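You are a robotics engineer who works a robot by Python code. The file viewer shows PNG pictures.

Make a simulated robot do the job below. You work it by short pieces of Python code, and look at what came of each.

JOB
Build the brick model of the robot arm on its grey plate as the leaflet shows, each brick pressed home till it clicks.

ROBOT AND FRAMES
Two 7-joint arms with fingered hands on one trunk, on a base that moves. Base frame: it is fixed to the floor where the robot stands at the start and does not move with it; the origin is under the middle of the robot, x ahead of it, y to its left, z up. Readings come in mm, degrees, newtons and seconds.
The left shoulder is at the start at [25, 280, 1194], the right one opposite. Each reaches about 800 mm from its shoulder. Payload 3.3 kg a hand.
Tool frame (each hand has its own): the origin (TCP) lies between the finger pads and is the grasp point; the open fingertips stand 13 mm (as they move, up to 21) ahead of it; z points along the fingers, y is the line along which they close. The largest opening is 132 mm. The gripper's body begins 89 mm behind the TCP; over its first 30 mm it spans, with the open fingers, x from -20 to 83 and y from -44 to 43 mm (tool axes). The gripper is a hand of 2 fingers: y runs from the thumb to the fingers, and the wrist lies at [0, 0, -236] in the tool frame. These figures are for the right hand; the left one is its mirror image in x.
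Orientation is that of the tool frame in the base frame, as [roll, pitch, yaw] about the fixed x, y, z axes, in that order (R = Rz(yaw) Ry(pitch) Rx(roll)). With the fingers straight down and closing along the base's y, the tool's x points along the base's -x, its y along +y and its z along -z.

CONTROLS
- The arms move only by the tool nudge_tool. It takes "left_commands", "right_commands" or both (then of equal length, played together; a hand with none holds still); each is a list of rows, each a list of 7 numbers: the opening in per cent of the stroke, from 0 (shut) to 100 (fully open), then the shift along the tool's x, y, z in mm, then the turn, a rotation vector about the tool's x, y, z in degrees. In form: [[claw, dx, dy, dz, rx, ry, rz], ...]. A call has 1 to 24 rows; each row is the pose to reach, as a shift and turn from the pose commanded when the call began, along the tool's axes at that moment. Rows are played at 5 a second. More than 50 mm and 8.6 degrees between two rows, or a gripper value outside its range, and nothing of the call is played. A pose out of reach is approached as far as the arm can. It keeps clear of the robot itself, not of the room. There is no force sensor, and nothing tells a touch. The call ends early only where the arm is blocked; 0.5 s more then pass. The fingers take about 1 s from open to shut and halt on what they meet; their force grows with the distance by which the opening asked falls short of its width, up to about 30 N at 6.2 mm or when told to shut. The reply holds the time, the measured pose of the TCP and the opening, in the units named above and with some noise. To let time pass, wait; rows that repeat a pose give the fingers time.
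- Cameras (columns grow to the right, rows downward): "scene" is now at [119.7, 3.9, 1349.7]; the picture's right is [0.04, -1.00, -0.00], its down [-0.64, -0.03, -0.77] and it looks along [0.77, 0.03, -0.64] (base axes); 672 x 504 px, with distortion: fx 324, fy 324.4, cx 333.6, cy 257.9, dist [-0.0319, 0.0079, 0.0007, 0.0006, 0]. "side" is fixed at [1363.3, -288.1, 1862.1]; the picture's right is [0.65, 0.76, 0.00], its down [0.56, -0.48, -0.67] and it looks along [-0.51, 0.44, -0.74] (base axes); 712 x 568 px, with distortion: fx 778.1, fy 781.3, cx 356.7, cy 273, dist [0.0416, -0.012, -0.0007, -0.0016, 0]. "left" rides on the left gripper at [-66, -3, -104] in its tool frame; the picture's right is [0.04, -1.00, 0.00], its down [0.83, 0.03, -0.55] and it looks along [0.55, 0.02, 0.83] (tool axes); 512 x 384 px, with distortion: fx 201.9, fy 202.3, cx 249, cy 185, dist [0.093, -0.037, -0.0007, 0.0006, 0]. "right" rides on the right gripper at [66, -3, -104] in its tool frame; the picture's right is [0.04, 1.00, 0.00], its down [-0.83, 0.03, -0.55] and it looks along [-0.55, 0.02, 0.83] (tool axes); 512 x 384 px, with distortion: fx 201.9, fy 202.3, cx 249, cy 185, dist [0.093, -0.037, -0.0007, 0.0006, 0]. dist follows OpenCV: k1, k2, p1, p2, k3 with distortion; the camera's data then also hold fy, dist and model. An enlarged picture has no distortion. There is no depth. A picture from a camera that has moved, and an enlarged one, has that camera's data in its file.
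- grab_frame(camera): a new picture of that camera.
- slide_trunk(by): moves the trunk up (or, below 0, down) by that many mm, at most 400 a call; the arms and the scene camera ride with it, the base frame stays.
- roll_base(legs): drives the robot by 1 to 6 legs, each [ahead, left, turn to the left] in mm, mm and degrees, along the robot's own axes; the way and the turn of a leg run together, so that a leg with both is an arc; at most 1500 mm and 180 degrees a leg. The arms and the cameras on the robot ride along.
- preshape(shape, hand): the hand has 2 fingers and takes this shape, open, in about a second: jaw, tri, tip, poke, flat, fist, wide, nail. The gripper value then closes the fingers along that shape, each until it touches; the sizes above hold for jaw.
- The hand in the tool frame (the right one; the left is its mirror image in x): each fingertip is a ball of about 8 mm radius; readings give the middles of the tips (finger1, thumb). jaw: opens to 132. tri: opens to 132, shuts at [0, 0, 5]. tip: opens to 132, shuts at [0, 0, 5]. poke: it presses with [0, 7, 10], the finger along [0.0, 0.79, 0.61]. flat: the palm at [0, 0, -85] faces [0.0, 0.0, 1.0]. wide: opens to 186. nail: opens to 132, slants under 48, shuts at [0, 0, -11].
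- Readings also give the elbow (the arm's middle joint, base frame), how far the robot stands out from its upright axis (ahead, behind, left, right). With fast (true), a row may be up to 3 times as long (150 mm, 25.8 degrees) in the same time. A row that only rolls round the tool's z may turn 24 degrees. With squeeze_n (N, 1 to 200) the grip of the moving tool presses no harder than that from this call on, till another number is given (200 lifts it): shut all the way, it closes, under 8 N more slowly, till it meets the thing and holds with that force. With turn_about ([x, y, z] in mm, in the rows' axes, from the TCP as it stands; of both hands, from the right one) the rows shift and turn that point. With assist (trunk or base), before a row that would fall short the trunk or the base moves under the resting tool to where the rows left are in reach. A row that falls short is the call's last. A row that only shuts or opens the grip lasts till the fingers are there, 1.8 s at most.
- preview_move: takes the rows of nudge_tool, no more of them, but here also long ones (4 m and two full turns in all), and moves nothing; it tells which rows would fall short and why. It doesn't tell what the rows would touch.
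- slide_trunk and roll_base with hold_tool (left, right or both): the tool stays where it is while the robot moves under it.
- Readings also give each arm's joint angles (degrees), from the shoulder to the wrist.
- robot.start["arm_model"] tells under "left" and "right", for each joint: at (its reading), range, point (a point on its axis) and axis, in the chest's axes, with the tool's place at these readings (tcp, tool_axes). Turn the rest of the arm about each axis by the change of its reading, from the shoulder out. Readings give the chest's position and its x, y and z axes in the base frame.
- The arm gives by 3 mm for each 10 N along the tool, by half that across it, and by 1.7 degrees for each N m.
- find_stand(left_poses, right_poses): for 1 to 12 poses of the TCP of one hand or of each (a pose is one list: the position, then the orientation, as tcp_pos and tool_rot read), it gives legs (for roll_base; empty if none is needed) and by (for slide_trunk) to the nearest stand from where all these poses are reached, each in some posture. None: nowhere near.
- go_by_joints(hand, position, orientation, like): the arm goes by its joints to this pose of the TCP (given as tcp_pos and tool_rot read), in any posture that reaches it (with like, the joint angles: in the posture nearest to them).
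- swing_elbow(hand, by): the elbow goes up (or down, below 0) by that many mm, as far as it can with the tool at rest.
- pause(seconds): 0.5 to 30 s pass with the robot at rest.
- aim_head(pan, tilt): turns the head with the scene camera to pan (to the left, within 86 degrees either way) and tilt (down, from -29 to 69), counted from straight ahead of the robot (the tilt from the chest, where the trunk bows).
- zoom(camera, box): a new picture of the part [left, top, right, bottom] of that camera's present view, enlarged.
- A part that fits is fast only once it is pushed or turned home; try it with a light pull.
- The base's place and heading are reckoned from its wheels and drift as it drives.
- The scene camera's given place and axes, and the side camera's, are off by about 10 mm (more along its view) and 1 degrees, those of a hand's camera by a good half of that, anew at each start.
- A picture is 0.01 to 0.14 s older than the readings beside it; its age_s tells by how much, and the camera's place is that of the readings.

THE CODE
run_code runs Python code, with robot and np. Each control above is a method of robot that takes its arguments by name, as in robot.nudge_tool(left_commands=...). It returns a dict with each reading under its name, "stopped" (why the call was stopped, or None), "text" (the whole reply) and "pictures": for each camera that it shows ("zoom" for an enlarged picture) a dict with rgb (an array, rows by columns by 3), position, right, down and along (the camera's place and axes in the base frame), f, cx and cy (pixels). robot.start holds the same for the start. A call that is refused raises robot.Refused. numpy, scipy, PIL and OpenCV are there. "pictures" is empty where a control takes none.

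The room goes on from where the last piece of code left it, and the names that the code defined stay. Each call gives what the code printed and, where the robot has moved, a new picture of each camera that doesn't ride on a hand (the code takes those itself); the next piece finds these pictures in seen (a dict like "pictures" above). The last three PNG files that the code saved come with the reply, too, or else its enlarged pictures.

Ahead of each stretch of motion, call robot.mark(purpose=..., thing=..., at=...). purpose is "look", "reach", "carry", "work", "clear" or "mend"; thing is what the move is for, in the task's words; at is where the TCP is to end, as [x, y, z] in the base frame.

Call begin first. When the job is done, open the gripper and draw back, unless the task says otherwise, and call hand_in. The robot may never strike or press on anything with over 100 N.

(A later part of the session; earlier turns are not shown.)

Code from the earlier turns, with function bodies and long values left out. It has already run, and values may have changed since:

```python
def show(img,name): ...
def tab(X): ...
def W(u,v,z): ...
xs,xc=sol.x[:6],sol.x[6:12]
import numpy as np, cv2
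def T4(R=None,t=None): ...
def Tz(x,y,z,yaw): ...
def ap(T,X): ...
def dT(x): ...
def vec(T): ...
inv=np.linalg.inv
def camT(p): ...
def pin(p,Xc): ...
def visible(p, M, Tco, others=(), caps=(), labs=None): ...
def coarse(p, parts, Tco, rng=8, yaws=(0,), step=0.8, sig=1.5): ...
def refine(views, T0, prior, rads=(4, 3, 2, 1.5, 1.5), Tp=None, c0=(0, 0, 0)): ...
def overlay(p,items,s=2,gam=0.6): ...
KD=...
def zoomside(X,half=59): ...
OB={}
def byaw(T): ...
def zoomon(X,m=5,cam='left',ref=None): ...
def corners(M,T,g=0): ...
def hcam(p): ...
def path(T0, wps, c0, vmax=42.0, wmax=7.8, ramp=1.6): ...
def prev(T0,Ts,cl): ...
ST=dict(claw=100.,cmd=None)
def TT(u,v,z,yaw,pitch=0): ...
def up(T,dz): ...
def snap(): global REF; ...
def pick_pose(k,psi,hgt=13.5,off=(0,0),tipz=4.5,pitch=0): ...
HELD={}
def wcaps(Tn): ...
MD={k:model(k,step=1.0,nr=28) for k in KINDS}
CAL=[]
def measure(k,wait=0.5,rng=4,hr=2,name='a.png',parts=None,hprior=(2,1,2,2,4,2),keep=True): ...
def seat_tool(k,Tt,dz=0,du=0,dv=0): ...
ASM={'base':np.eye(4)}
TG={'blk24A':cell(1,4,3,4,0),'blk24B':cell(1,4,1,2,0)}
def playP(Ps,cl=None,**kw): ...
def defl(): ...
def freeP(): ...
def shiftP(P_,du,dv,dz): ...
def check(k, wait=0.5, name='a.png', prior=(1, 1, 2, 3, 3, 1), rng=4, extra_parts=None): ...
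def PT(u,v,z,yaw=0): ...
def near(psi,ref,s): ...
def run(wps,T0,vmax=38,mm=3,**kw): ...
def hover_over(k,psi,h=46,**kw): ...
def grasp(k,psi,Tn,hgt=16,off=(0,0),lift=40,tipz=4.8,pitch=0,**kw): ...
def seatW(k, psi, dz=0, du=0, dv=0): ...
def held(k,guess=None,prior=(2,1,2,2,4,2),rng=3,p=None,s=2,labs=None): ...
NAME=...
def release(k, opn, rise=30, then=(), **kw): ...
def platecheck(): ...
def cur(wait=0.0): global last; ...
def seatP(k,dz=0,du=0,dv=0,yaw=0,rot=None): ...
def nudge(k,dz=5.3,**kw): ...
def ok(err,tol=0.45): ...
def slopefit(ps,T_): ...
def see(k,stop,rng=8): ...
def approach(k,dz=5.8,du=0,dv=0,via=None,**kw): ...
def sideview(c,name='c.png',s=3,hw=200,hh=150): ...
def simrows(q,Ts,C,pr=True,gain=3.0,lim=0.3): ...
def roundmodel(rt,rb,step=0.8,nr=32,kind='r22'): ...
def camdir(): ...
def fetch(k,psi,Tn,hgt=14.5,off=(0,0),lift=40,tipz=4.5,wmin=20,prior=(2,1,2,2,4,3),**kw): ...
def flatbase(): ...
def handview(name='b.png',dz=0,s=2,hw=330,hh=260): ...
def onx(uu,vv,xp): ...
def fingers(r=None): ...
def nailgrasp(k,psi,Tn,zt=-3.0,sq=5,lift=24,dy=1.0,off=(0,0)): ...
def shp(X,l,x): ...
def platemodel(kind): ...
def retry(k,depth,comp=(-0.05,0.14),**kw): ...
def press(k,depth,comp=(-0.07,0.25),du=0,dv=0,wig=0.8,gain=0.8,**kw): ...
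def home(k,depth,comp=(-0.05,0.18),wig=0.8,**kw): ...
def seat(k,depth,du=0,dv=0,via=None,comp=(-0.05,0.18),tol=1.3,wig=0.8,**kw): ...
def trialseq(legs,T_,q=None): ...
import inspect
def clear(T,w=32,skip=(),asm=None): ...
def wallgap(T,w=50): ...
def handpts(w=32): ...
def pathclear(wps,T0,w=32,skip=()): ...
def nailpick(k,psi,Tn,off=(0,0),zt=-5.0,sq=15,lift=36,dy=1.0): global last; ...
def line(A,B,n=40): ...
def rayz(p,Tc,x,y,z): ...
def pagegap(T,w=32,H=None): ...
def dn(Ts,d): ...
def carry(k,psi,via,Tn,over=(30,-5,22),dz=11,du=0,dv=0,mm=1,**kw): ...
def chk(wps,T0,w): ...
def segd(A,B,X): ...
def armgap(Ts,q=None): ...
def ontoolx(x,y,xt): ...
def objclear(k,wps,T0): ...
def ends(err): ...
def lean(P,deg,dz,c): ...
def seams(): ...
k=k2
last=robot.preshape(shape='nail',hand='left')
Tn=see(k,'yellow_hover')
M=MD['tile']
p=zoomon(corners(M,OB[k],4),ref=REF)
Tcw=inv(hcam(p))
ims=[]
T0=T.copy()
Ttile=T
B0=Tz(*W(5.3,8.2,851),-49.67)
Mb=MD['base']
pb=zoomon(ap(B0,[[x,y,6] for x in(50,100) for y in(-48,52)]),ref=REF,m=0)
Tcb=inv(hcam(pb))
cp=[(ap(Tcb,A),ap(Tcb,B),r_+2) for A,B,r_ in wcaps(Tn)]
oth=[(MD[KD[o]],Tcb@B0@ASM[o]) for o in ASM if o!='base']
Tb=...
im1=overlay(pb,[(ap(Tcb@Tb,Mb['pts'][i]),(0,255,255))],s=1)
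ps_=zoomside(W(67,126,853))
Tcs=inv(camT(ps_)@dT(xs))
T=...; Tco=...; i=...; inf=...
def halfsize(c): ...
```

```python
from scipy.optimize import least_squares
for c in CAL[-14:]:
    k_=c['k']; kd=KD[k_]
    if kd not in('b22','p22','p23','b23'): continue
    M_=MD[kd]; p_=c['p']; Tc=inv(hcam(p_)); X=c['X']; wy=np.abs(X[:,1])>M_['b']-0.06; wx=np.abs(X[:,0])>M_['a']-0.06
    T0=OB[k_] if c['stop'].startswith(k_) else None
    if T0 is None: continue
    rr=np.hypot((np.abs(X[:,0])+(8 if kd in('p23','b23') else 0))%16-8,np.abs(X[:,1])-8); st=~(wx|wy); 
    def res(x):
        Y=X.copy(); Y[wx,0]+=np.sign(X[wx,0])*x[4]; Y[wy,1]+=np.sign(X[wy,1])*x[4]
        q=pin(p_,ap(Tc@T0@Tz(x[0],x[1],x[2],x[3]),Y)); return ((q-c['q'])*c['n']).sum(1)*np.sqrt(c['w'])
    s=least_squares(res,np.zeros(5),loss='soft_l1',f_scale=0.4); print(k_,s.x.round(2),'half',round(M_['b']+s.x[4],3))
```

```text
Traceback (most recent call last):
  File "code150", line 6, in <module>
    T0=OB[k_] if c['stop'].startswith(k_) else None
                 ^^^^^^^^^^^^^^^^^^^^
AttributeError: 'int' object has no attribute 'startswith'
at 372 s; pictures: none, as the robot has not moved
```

```python
for c in CAL[-14:]:
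    k_=c['k']; kd=KD[k_]
    if kd not in('b22','p22','p23','b23') or c['stop']=='white_hover': continue
    M_=MD[kd]; p_=c['p']; Tc=inv(hcam(p_)); X=c['X']; wy=np.abs(X[:,1])>M_['b']-0.06; wx=np.abs(X[:,0])>M_['a']-0.06
    T0=OB[k_]
    def res(x):
        Y=X.copy(); Y[wx,0]+=np.sign(X[wx,0])*x[4]; Y[wy,1]+=np.sign(X[wy,1])*x[4]
        q=pin(p_,ap(Tc@T0@Tz(x[0],x[1],x[2],x[3]),Y)); return ((q-c['q'])*c['n']).sum(1)*np.sqrt(c['w'])
    s=least_squares(res,np.zeros(5),loss='soft_l1',f_scale=0.4); print(k_,c['stop'],s.x.round(2),'half',round(M_['b']+s.x[4],3))
```

```text
blkpl 18 [ 0.02  0.    0.   -0.02 -0.  ] half 15.65
brownA 19 [-0.05 -0.   -0.09  0.04  0.02] half 15.816
brownB 20 [-0.04 -0.   -0.12 -0.01  0.02] half 15.82
blue blue_hover [-0.14 -0.02 -0.23  0.02  0.1 ] half 15.75
or22C or22C_hover [ 0.13 -0.    0.31 -0.05 -0.05] half 15.754
or22B or22B_hover [-0.01 -0.01 -0.03 -0.02  0.  ] half 15.803
at 372 s; pictures: none, as the robot has not moved
```

```python
M=MD['tile']; print({kk:(np.shape(v) if hasattr(v,'shape') else v) for kk,v in M.items() if not isinstance(v,list)})
sc=15.82/M['a']; M['pts'][:,:2]*=sc; M['a']=M['b']=15.82
T=up(Ttile,-1.5); T0=T.copy()
for rads in((8,6,4),(4,3,2),(2,1.5,1.5)):
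    i=visible(p,M,Tcw@T); T,inf=refine([(p,Tcw,M['pts'][i],M['tan'][i])],T,(5,5,5,.01,.01,5),rads=rads,Tp=T0,c0=(0,0,M['h']))
print(tab(T[:3,3]),byaw(T),inf['med'],inf['inl'],i.sum() if i.dtype==bool else len(i))
assert 850<T[2,3]<852.3 and inf['inl']>0.6
OB[k]=T; psi=near(byaw(T),-31,90)
Tn=nailpick(k,psi,Tn)
print(last['left_grip_width'],ST['inl']); print(vec(HELD[k]))
handview('c.png')
```

```text
{'kind': 'tile', 'pts': (344, 3), 'tan': (344, 3), 'lab': (344,), 'h': 6.4, 'a': 15.65, 'b': 15.65, 'typ': 'tile'}
[ 70.17 129.14 851.59] 58.82217518335719 0.21947555434942 0.8235294117647058 221
grasp plan [ 93.  40.  23.  51.  33. 110.  26.] None
9 rows; t374.8 tab [ 71.75 130.   846.5 ] yaw -31.3 w 32.5 tips [[-0.1, 23.4, -10.8], [-0.8, -23.2, -12.1]] q [  69   16 -125   52  -46    6 -145] elb [ -79.  119. 1290.]  err [-1.78 -0.67  0.09 -0.1   0.3   0.12]
shut: width 28.9 tips [[-0.1, 19.4, -12.2], [0.7, -21.7, -12.9]] tcp over table [ 1.59 -2.04 -5.75]
5 rows; t376.8 tab [ 71.82 130.08 881.  ] yaw -31.3 w 25.3 tips [[0.0, 20.0, -10.9], [0.3, -21.9, -12.1]] q [  74   20 -123   62  -49    3 -142] elb [ -88.  141. 1318.]  err [-1.87 -0.62  1.59 -0.1   0.2   0.12]
held yellow shift [-0.09 -2.57 -0.41  2.26 -0.21  0.09] sd [0.05 0.12 0.22 0.25 0.48 0.19] med 0.15 inl 0.79 top in tool [ -0.46  -1.68 -11.74]
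25.3 0.7897727272727273
[  -0.25   -1.66   -5.35 -126.65 -126.2     2.29]
at 377 s; pictures: scene, side, b.png, c.png
```

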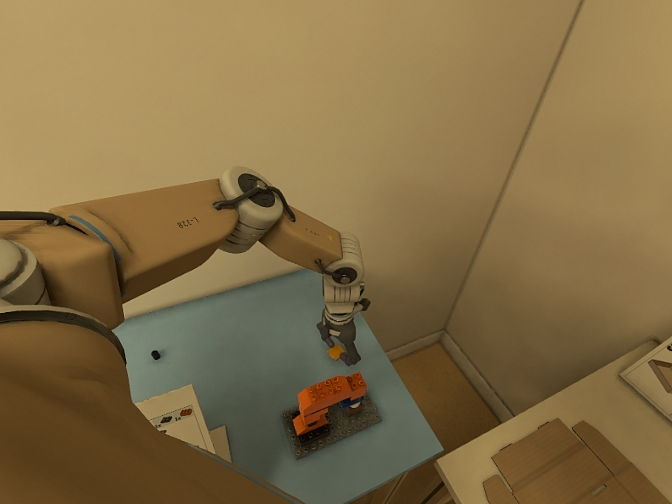

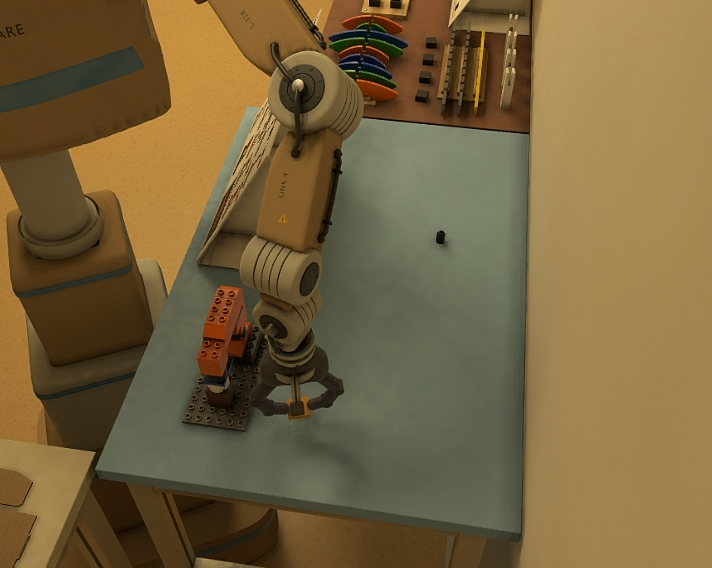

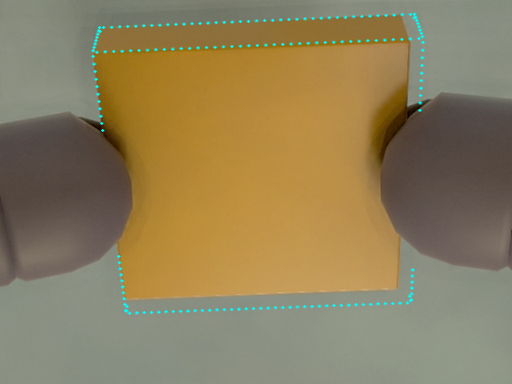

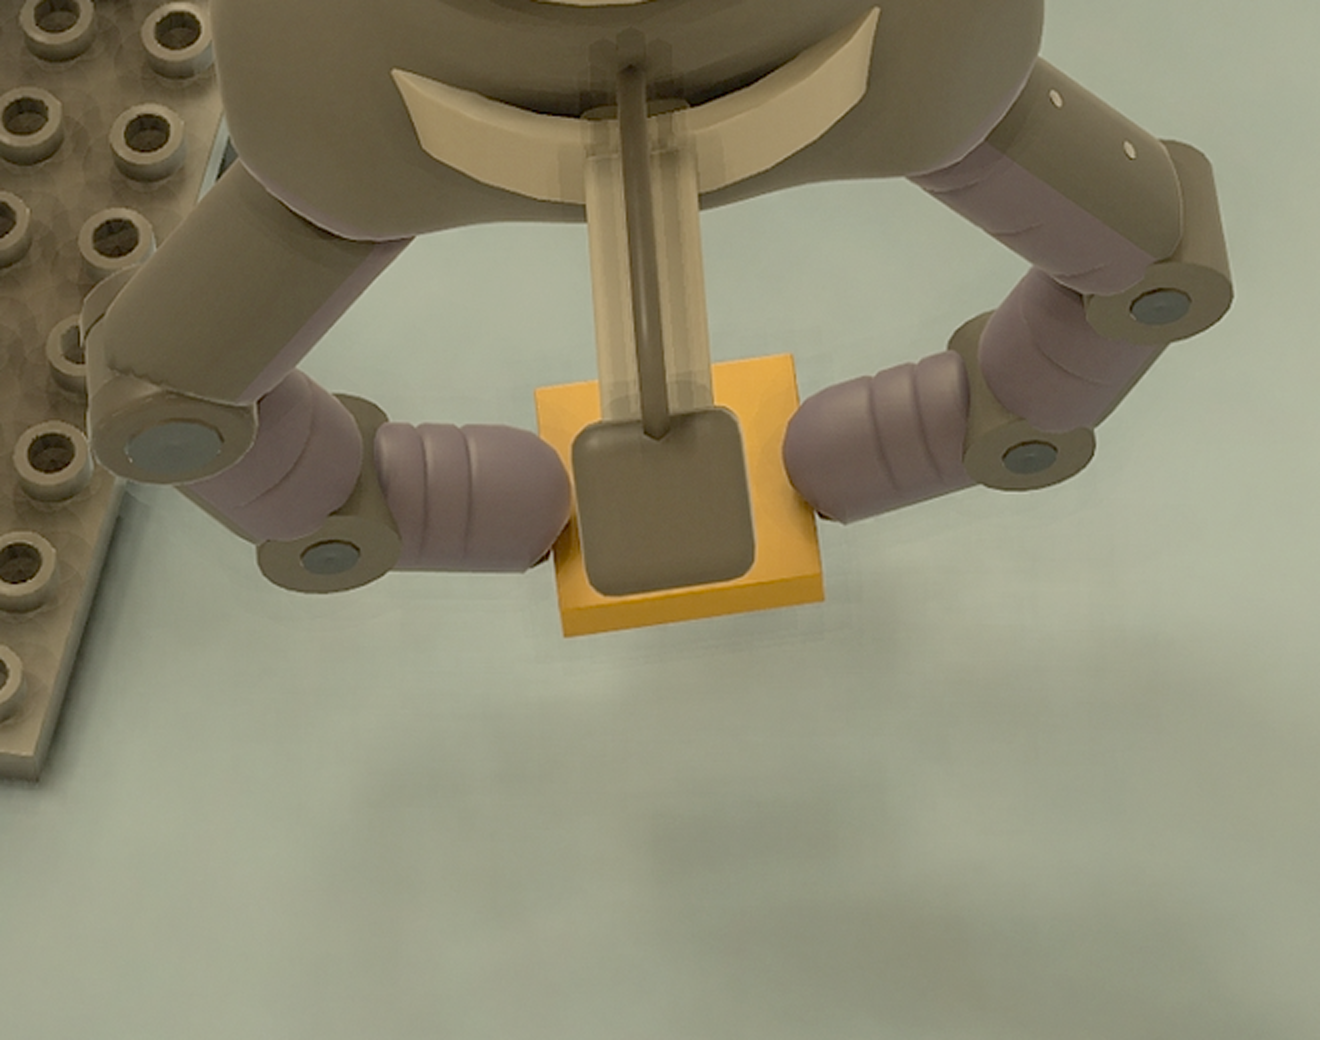

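```python
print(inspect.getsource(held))
H0=HELD[k].copy(); Rz_=np.round(H0[:3,:3]); res_=[]
for zt in(-10,-9,-8,-7,-6):
    T=T4(Rz_,[0,-1,zt+6.4]); HELD[k]=T; T1,im=held(k,rng=3,s=1,prior=(2,2,3,4,5,3)); res_.append((T1,im,ST['inl']))
show(np.hstack([r_[1] for r_ in res_[1:4]]),'b.png')
```

```text
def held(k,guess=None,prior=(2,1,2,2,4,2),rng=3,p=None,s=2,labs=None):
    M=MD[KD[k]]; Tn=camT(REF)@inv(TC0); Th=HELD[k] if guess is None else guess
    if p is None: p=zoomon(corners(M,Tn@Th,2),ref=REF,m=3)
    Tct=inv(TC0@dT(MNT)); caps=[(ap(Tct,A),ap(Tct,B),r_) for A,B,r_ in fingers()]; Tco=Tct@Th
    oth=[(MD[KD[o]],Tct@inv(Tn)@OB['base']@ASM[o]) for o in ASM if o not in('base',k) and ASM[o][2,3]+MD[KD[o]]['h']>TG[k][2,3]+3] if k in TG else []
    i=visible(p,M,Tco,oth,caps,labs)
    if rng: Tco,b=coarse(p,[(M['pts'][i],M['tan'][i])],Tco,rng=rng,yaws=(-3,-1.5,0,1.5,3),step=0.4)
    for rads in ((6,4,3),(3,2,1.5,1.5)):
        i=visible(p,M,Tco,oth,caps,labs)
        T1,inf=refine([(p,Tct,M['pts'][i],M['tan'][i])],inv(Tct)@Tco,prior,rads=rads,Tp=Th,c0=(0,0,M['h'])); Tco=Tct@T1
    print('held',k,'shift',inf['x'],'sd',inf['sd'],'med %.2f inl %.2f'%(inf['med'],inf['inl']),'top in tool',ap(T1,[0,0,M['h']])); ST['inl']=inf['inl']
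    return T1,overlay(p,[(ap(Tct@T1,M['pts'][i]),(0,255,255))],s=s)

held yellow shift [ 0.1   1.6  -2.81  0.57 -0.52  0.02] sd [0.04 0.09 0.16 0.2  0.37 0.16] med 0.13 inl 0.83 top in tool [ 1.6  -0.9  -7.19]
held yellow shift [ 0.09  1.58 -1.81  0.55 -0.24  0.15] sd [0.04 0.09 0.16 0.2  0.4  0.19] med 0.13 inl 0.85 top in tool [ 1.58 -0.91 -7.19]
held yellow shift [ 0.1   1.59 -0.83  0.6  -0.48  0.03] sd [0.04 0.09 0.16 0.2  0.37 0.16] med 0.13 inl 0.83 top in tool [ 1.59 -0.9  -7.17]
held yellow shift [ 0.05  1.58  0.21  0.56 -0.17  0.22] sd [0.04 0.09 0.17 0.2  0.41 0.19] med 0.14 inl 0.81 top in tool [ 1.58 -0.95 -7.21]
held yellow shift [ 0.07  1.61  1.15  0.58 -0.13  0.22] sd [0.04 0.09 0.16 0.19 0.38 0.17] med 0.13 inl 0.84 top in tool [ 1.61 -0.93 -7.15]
at 377 s; pictures: b.png
```

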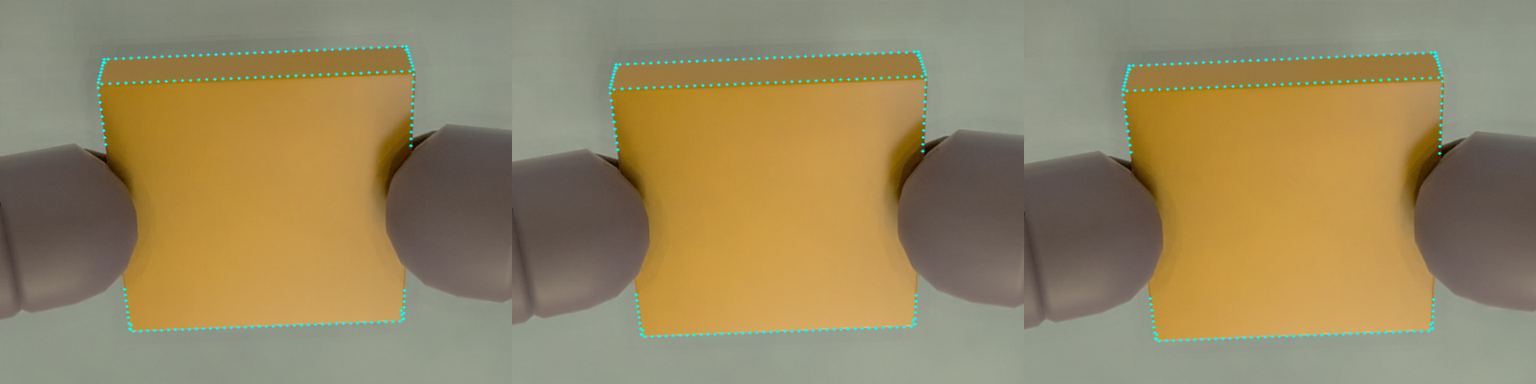

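```python
HELD[k]=res_[2][0]
OB['base']=Tz(*W(5.3,8.2,851),-49.67)
via=[TT(62,128,975,-35),TT(15,80,1026,-45)]
wp=via+[seatW(k,-50,23,2,20),seatW(k,-50,13)]
asm=list(ASM); print(objclear(k,wp,Tn),chk([up(t,10) for t in wp],up(Tn,10),50))
robot.mark(purpose="carry",thing=NAME[KD[k]],at=[float(x) for x in seatW(k,-50)[:3,3]])
run([(t,0) for t in wp],Tn,vmax=30,mm=1)
Tn,Tt,err=measure(k,rng=6,hprior=(2,2,3,4,5,3)); print(last['left_grip_width'])
```

```text
[87, 87, 87, 86, 85, 82, 75, 66, 57, 47, 35, 23, 19, 12, 9] ('page', 158.8, 'model', (12.2, 'or22B'))
plan 11 rows, margins [ 76.  44.  25.  23.  17. 102.  30.] res 0.0 elbow 1322.0 end [  90.   28. -116.  120.  -66.  -13. -119.] None
11 rows; t379.4 tab [ -12.61    7.28 1009.6 ] yaw -49.5 w 25.2 tips [[0.0, 20.0, -10.9], [0.3, -21.9, -12.1]] q [  92   28 -118  122  -65  -13 -117] elb [-100.  172. 1403.]  err [ 3.58 -1.83  0.81  0.02 -0.21 -0.19]
held yellow shift [-0.13 -0.27  0.18 -0.54  0.22  0.08] sd [0.03 0.08 0.15 0.24 0.34 0.14] med 0.16 inl 0.74 top in tool [ 1.32 -1.03 -7.35]
asm shift [ 0.99 -0.13  0.65  0.05  0.19 -0.07] sd [0.04 0.03 0.1  0.02 0.02 0.03] med 0.22 inl 0.83 n 1886
>> yellow off seat (u,v,z,ru,rv,rz): [-2.9  -0.48 13.45 -0.46 -0.84  0.27]
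25.2
at 380 s; pictures: scene, side, a.png
```

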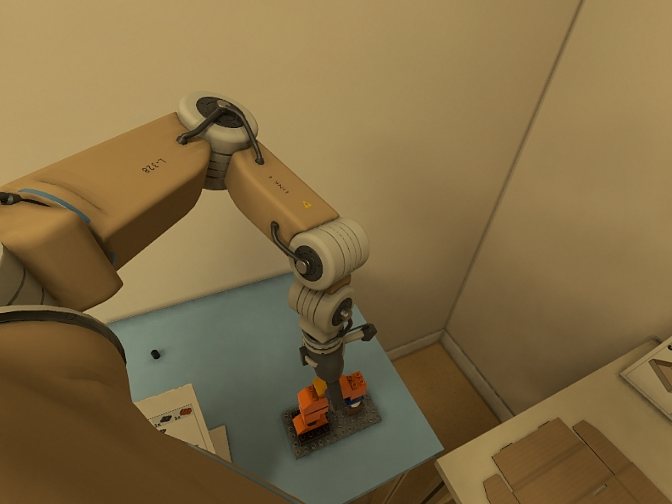

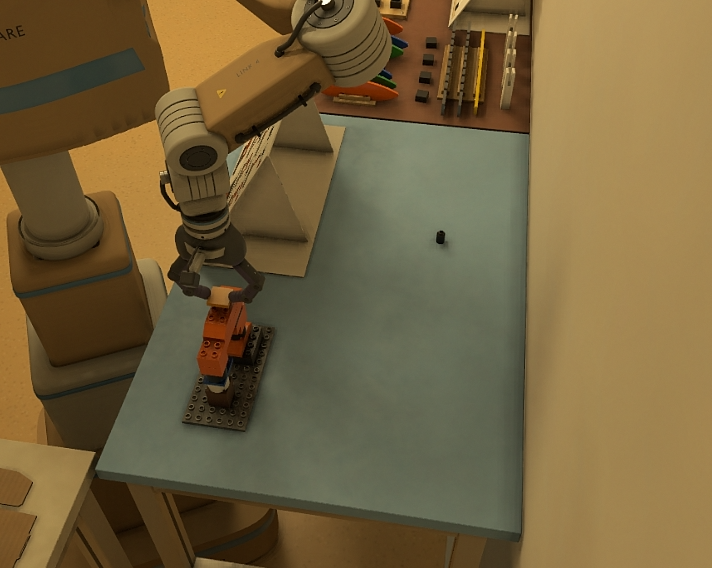

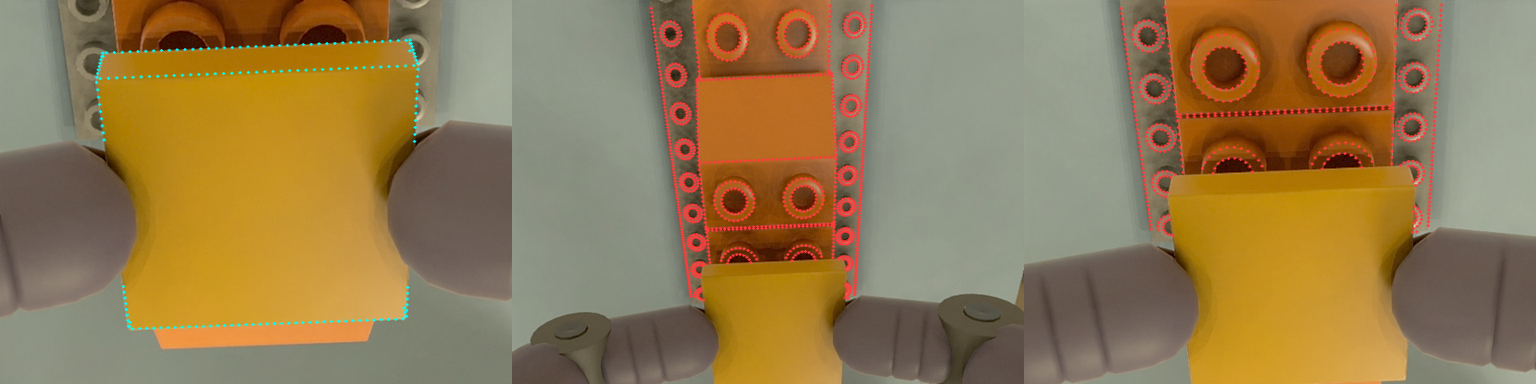

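```python
err=approach(k,dz=5.8,name='b.png',hprior=(2,2,3,4,5,3)); print(ok(err,1.3),camdir())
sideview(TG[k][:3,3])
```

```text
2 rows; t380.6 tab [  -9.07    8.19 1002.4 ] yaw -50.0 w 25.2 tips [[0.0, 20.0, -10.9], [0.3, -21.9, -12.1]] q [  91   27 -118  119  -65  -13 -119] elb [ -94.  168. 1396.]  err [ 0.65 -0.91  1.3  -0.16 -0.08  0.16]
held yellow shift [-0.02 -0.05  0.13  0.35 -0.32 -0.08] sd [0.03 0.08 0.16 0.28 0.37 0.15] med 0.16 inl 0.72 top in tool [ 1.27 -1.06 -7.47]
asm shift [-0.09  0.25 -0.39  0.11  0.04  0.16] sd [0.04 0.02 0.08 0.02 0.02 0.03] med 0.24 inl 0.81 n 1889
>> yellow off seat (u,v,z,ru,rv,rz): [-0.2  -0.14  5.82 -0.02  0.02 -0.35]
   tool minus command (u,v,z): [-0.15 -0.16 -0.1 ] rot [ 0.12 -0.08 -0.26] plate [  5.6    8.77 851.2 ] -49.57
True [ 0.25 -0.  ]
at 381 s; pictures: scene, side, b.png, c.png
```

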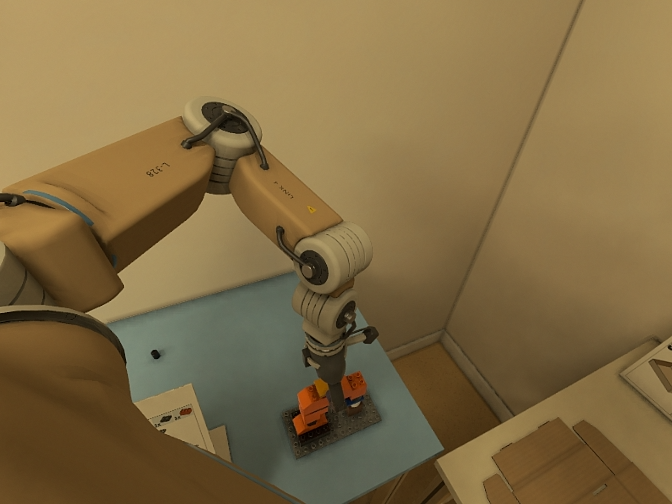

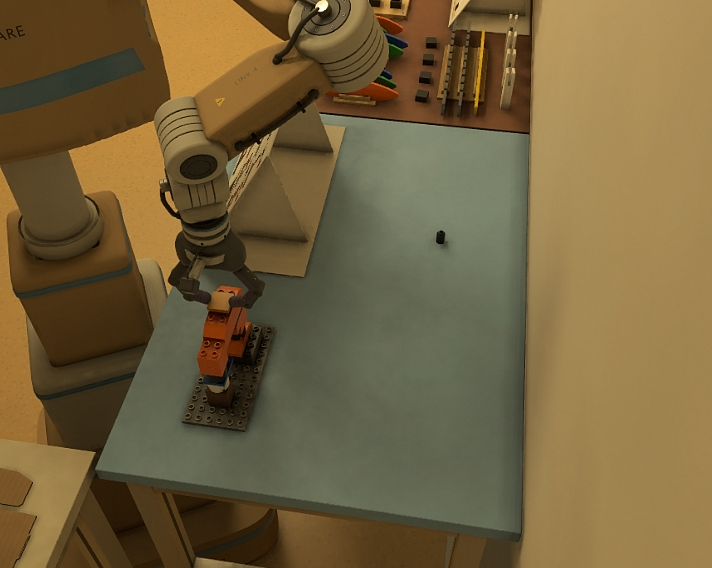

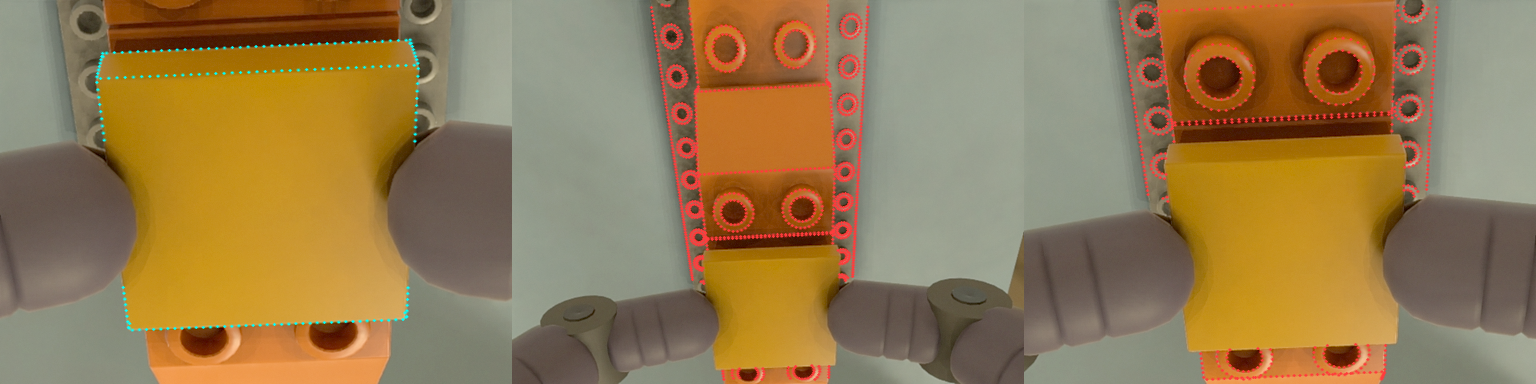

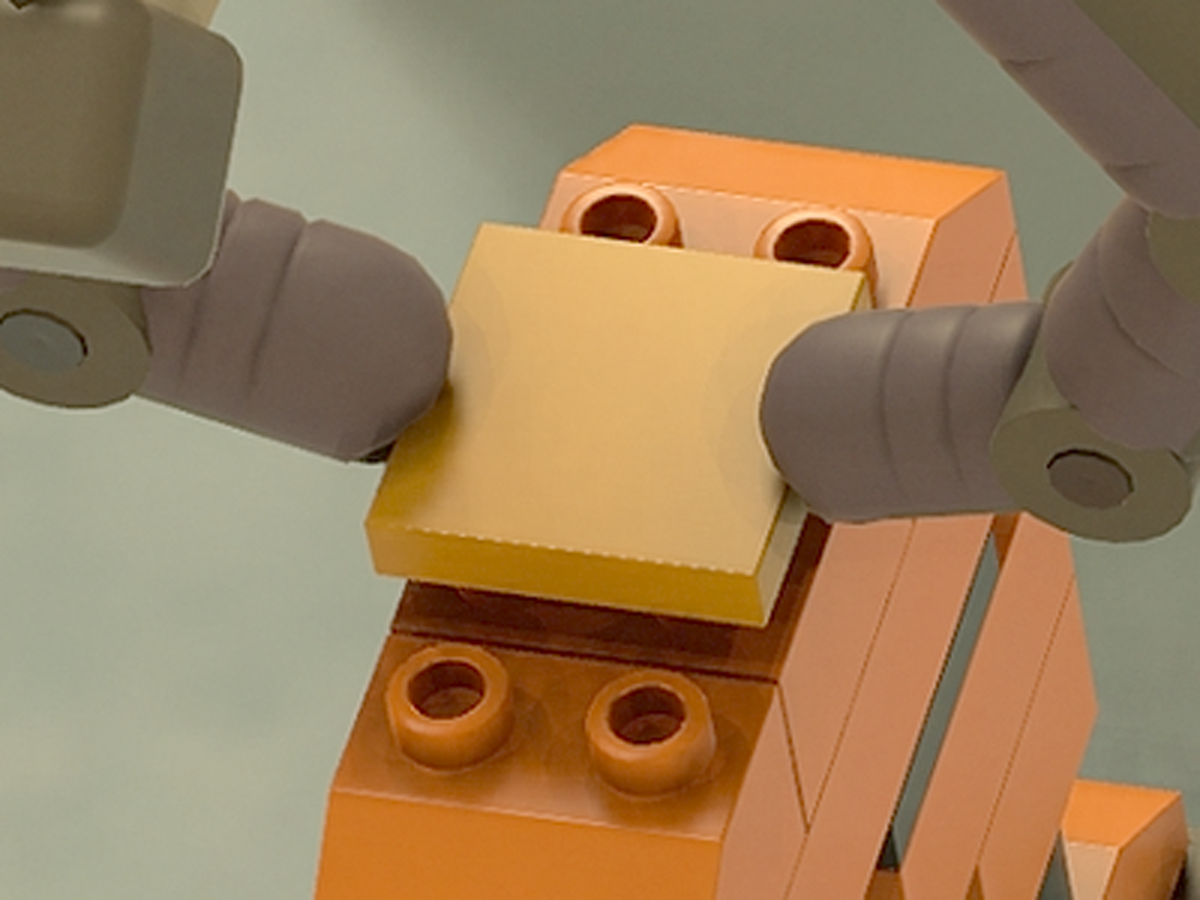

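```python
b=-0.2*camdir(); press(k,8.2,(-0.06,0.12),b[0],b[1],wig=0.8)
Tn=cur(0); H0=HELD[k].copy(); res_=[]
for dz in(0,-1.5,-3):
    T=H0.copy(); T[2,3]+=dz; T1,im=held(k,guess=T,rng=3,s=1,prior=(2,2,3,4,5,3)); res_.append((ST['inl'],dz,T1))
zs=[r_[2][2,3] for r_ in res_]; HELD[k]=res_[int(np.argsort(zs)[1])][2]
Tn,Tt,err=measure(k,hr=2,wait=0,hprior=(2,2,3,4,5,3)); defl()
sideview(TG[k][:3,3])
```

```text
9 rows; t383.1 tab [ -8.9   7.  993.4] yaw -49.5 w 26.7 tips [[0.1, 21.7, -11.9], [0.1, -20.0, -11.7]] q [  89   26 -118  118  -64  -14 -120] elb [ -95.  167. 1391.]  err [-0.13 -3.23 -4.19  0.17 -0.05 -0.09]
held yellow shift [ 0.87  1.53  1.02 -1.44 -0.05 -0.15] sd [0.06 0.16 0.32 0.33 0.44 0.17] med 0.17 inl 0.67 top in tool [ 2.8  -0.2  -8.52]
held yellow shift [ 0.48  0.5   1.88 -0.11  0.02  0.  ] sd [0.03 0.09 0.15 0.22 0.35 0.15] med 0.27 inl 0.84 top in tool [  1.76  -0.6  -10.86]
held yellow shift [ 0.46  0.44  0.46 -0.2   0.18  0.1 ] sd [0.03 0.09 0.16 0.22 0.35 0.16] med 0.24 inl 0.84 top in tool [  1.71  -0.6  -10.94]
held yellow shift [ 0.   -0.03  0.05 -0.06 -0.1  -0.04] sd [0.03 0.08 0.15 0.21 0.35 0.16] med 0.27 inl 0.85 top in tool [  1.72  -0.6  -10.91]
asm shift [-0.35 -0.2  -0.92 -0.07 -0.11  0.09] sd [0.04 0.02 0.07 0.02 0.02 0.03] med 0.24 inl 0.82 n 1820
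>> yellow off seat (u,v,z,ru,rv,rz): [-0.24 -0.03 -0.27  0.01 -0.17  0.05]
   tool minus command (u,v,z): [ 0.71 -1.34  4.5 ] rot [-0.06 -0.01  0.09] plate [  5.52   8.43 850.3 ] -49.49
at 383 s; pictures: scene, side, a.png, c.png
```

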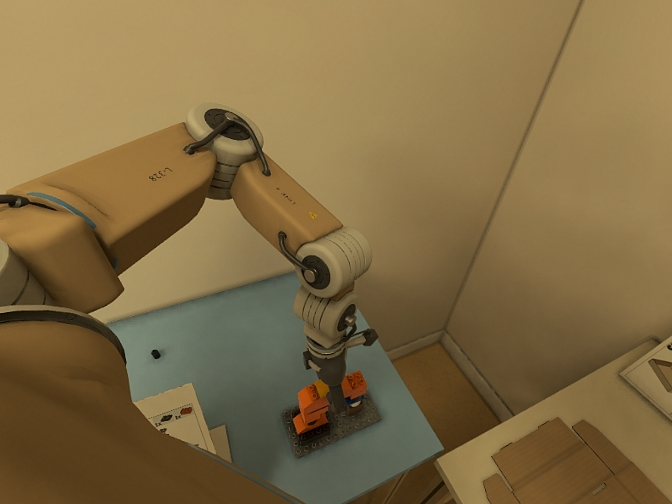

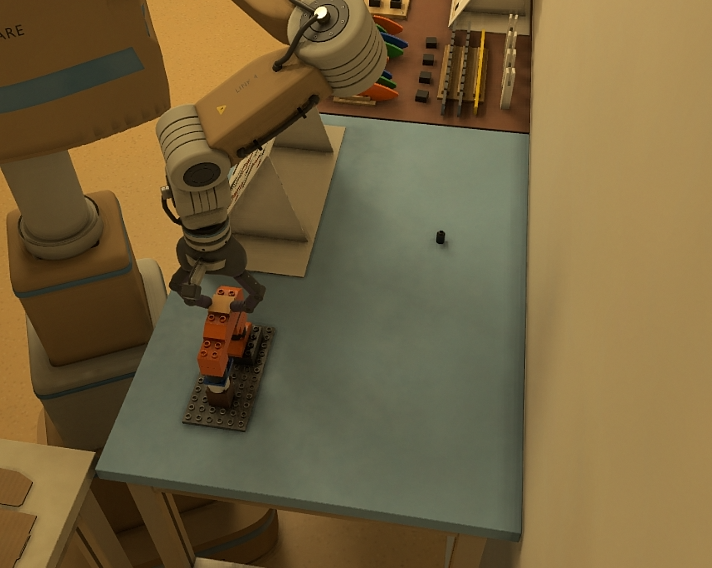

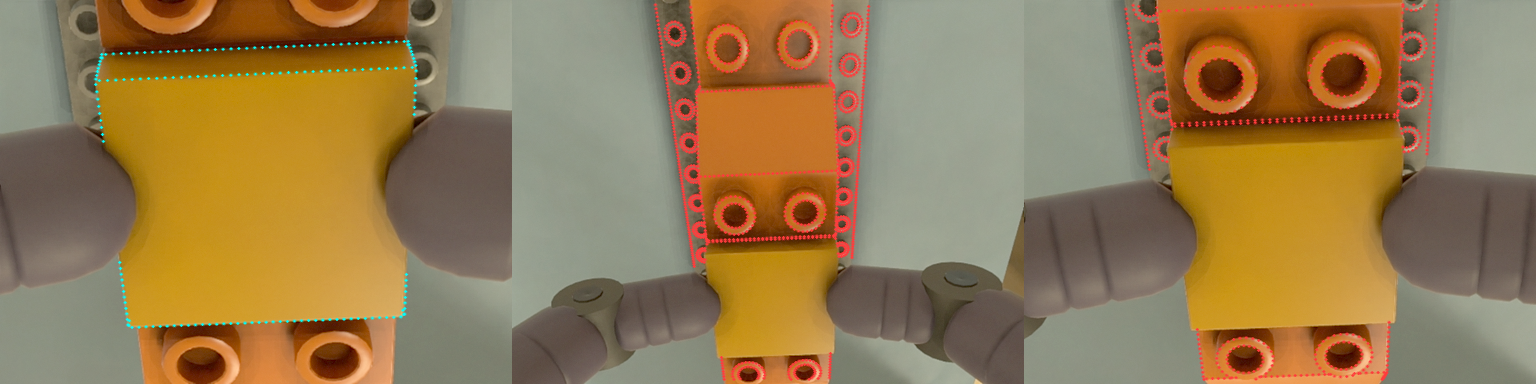

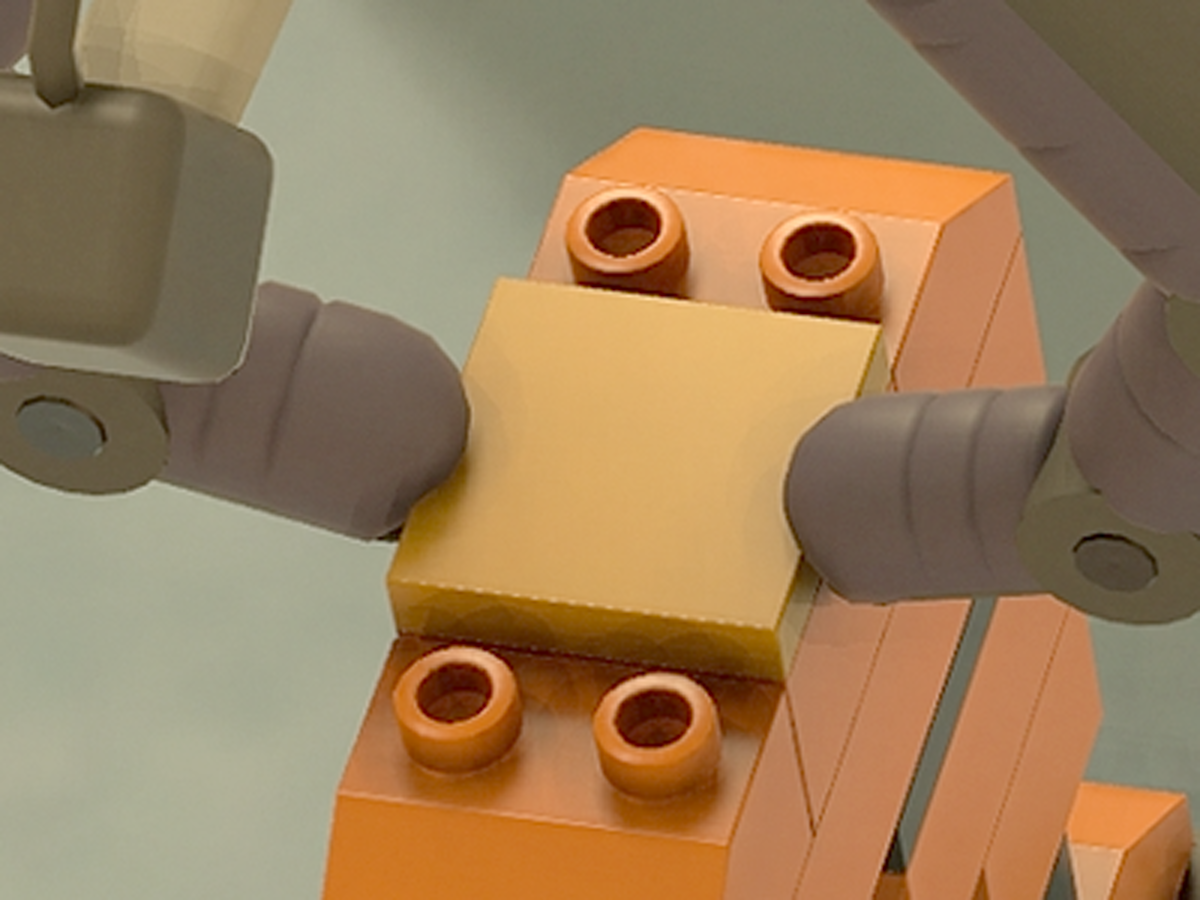

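```python
sideview(TG[k][:3,3]+[8,16,-4],s=7,hw=80,hh=70)
p=zoomon(ap(OB['base'],[[x,y,z] for x in(-4,4) for y in(-19,19) for z in(145,154)]),ref=REF,m=0); show(overlay(p,[],s=2),'b.png')
```

```text
at 383 s; pictures: c.png, b.png
```

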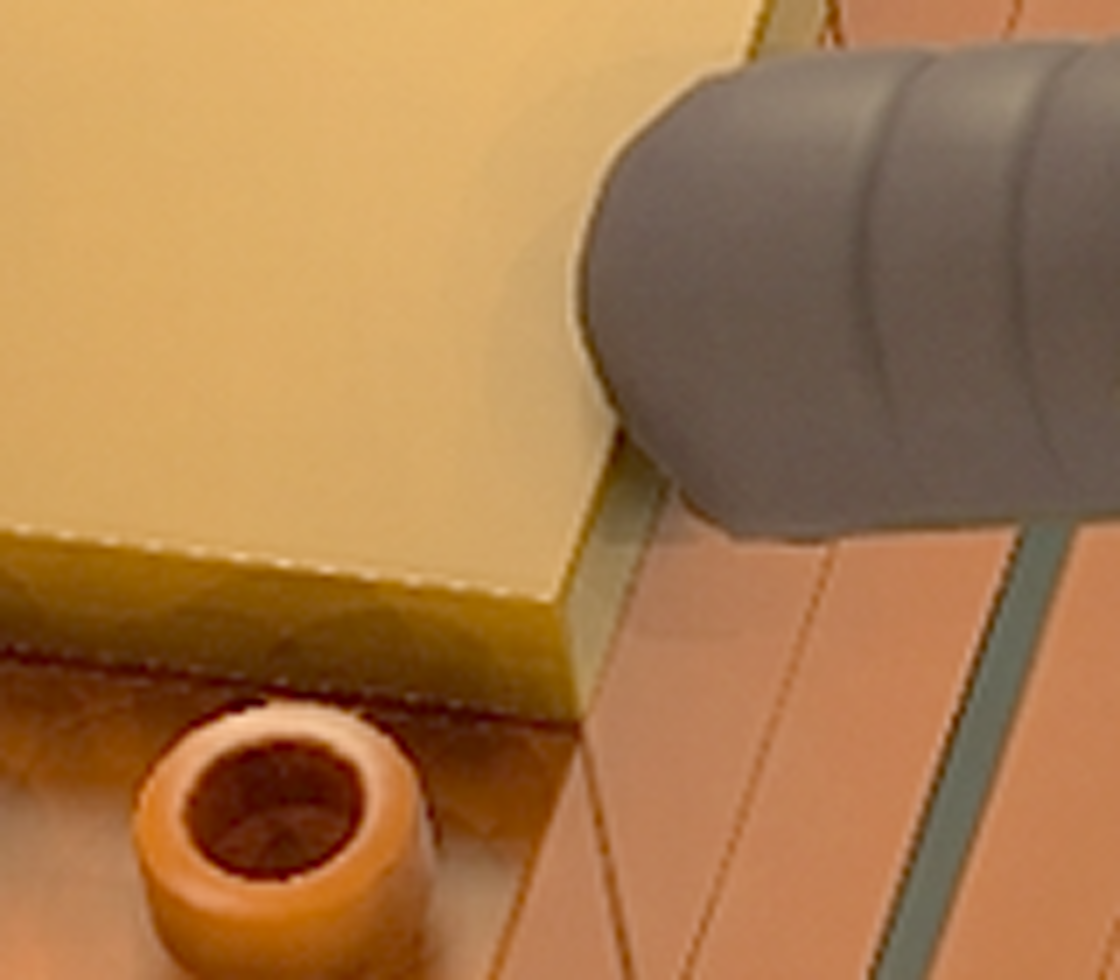

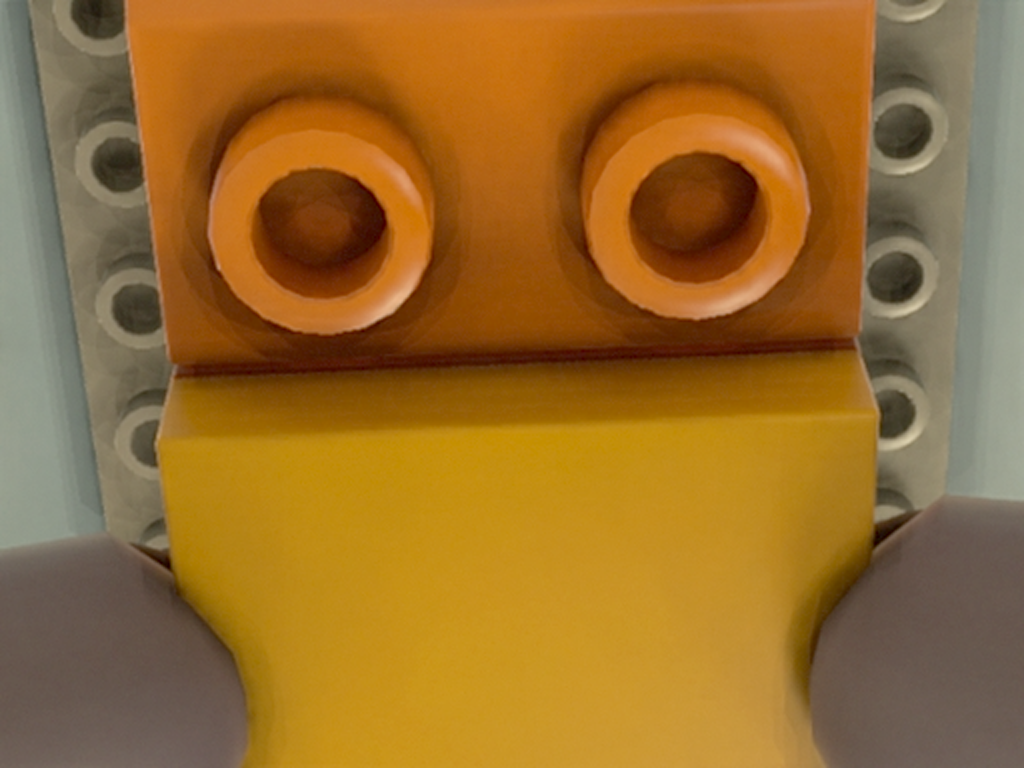

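```python
Tn=snap(); k2='blk11'; asm=list(ASM)+[k]; print(MD['r11']['a'],MD['r11']['h'],TG[k2][:3,3])
for ps,pp in((40,-4.4),(60,85.6),(85.6,85.6)):
    H=hover_over(k2,ps,46,hgt=14.5); Tg=pick_pose(k2,ps,14.5,(0,0),4.5,0); HELD[k2]=inv(Tg)@OB[k2]
    v1=TT(-35,70,1028,-25)
    L1=[up(Tn,26),v1,TT(-150,200,985,ps*0.45),TT(-290,282,940,ps*0.9),H]
    L3=[up(Tg,45),TT(-280,275,945,ps),TT(-120,185,995,(ps+pp)/2),TT(35,55,1030,pp),seatW(k2,pp,24,0,12),seatW(k2,pp,12)]
    print(ps,pp,chk(L1[2:]+[Tg],v1,50),chk(L3,Tg,16),clear(seatW(k2,pp),30,skip=('or28','or22C'),asm=asm)[:2],wallgap(Tg))
    trialseq([L1,[Tg],L3],Tn)
    Ts,cl=path(Tn,[(t,38) for t in L1+[Tg]],0,vmax=38); print(len(Ts),armgap(Ts),prev(Tn,Ts[:24],cl[:24]))
```

```text
7.8 19.2 [ 56.  -8. 128.]
40 -4.4 ('page', 115.5, 'model', (17.4, 'yellow')) ('page', 126.5, 'model', (3.3, 'slopeD')) [(-6.9, 'slopeD'), (17.0, 'yellow')] (69.8, 5.9)
   [  74.   90. -129.   85.  -35.    4. -122.] (array([ 75.,  50.,  18.,  21.,  17., 102.,  50.]), np.float64(0.1), np.float64(1384.0)) 17
   [  61.   81. -131.   77.  -20.    8. -115.] (array([ 99.,  59.,  15.,  60.,  53., 107.,  51.]), np.float64(0.0), np.float64(1356.0)) 3
   [  87.   19. -108.  100.  -71.   -6.  -82.] (array([ 81.,  42.,  18.,  28.,  10., 102.,  50.]), np.float64(0.1), np.float64(1364.0)) 17
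19 ((202, 291, 9, [-299, 234, 1396]), 273) None
60 85.6 ('page', 116.2, 'model', (16.8, 'yellow')) ('page', 123.1, 'model', (4.1, 'slopeD')) [(1.9, 'slopeD'), (23.2, 'yellow')] (69.7, 5.9)
   [  74.   90. -129.   85.  -35.    4. -102.] (array([ 75.,  50.,  18.,  21.,  17., 102.,  52.]), np.float64(0.1), np.float64(1384.0)) 18
   [  60.   81. -131.   77.  -20.    8.  -95.] (array([ 99.,  59.,  15.,  60.,  53., 107.,  71.]), np.float64(0.0), np.float64(1356.0)) 3
   [  86.   19. -107.  100.  -73.   -7.    7.] (array([ 82.,  42.,  19.,  28.,   8., 102.,  70.]), np.float64(0.1), np.float64(1364.0)) 17
20 ((202, 290, 10, [-301, 234, 1395]), 273) None
85.6 85.6 ('page', 116.4, 'model', (16.4, 'yellow')) ('page', 122.0, 'model', (4.0, 'slopeD')) [(1.7, 'slopeD'), (22.9, 'yellow')] (82.9, 5.9)
   [  73.   90. -128.   85.  -35.    4.  -76.] (array([ 75.,  50.,  19.,  21.,  17., 102.,  52.]), np.float64(0.1), np.float64(1384.0)) 21
   [  60.   81. -130.   77.  -21.    8.  -70.] (array([100.,  59.,  16.,  60.,  53., 107.,  97.]), np.float64(0.0), np.float64(1356.0)) 3
   [  86.   19. -107.  100.  -72.   -7.    7.] (array([ 82.,  42.,  19.,  28.,   9., 102.,  96.]), np.float64(0.1), np.float64(1364.0)) 17
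22 ((202, 290, 11, [-297, 234, 1395]), 273) None
at 383 s; pictures: scene, side
```

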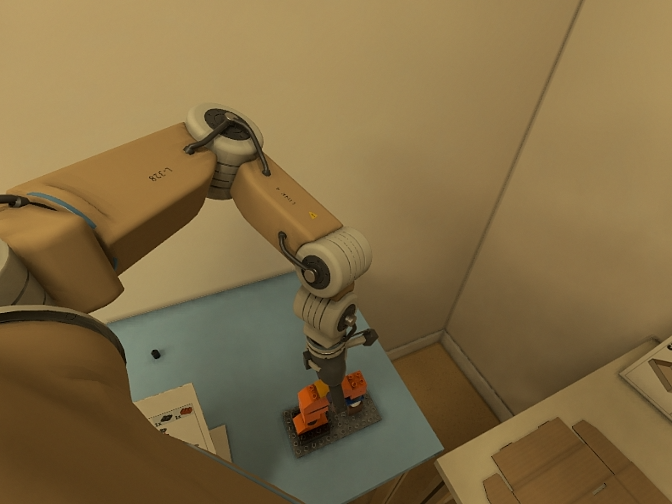

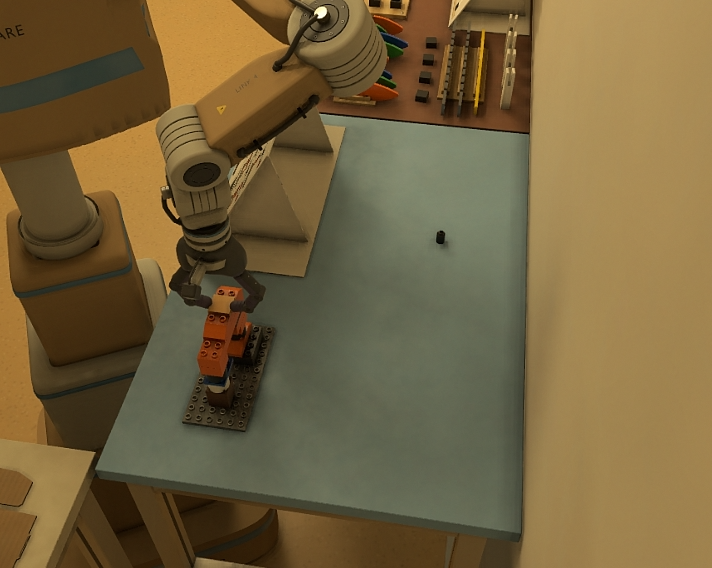

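```python
ps=60; H=hover_over(k2,ps,46,hgt=14.5)
r=release(k,33,rise=26,then=[(v1,36)],squeeze_n=200)
k=k2; psi=ps
robot.mark(purpose="reach",thing=NAME[KD[k]],at=[float(x) for x in pick_pose(k,psi,14.5)[:3,3]])
last=robot.preshape(shape='jaw',hand='left'); ST['claw']=100
r=run([(TT(-150,200,985,ps*0.45),40),(TT(-290,282,940,ps*0.9),25),(H,25)],ST['cmd'],mm=1)
Tn=see(k,'blk11_hover'); print(last['left_grip_width'],last['left_fingertips'])
```

```text
release plan [ 75.  50.  29.  21.  17. 101.  51.] None
9 rows; t386.3 tab [ -34.49   68.91 1028.1 ] yaw -25.2 w 48.0 tips [[-0.3, 30.3, -10.0], [-0.9, -31.5, -12.6]] q [  96   41 -118  123  -67  -10 -104] elb [-152.  206. 1419.]  err [-0.01 -1.2  -0.1   0.1   0.    0.2 ]
plan 15 rows, margins [ 74.  55.  18.  21.  17. 102.  69.] res 0.1 elbow 1383.0 end [  74.   91. -129.   86.  -35.    4. -102.] None
15 rows; t390.7 tab [-333.19  304.01  917.3 ] yaw 59.8 w 31.9 tips [[0.1, 23.8, 5.0], [-0.6, -25.6, 4.7]] q [  74   91 -129   87  -35    2 -102] elb [-408.  207. 1387.]  err [ 0.98  0.55 -1.44 -0.3  -0.3   0.2 ]
pose err [ 0.41 -0.71 -0.5  -0.2  -0.3   0.17]
blk11 at [-333.46  304.38  852.53] yaw 4.58 moved [-0.86 -0.13  1.66] med 0.42 inl 0.49
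31.9 [[0.1, 23.8, 5.0], [-0.6, -25.6, 4.7]]
at 391 s; pictures: scene, side, c.png
```

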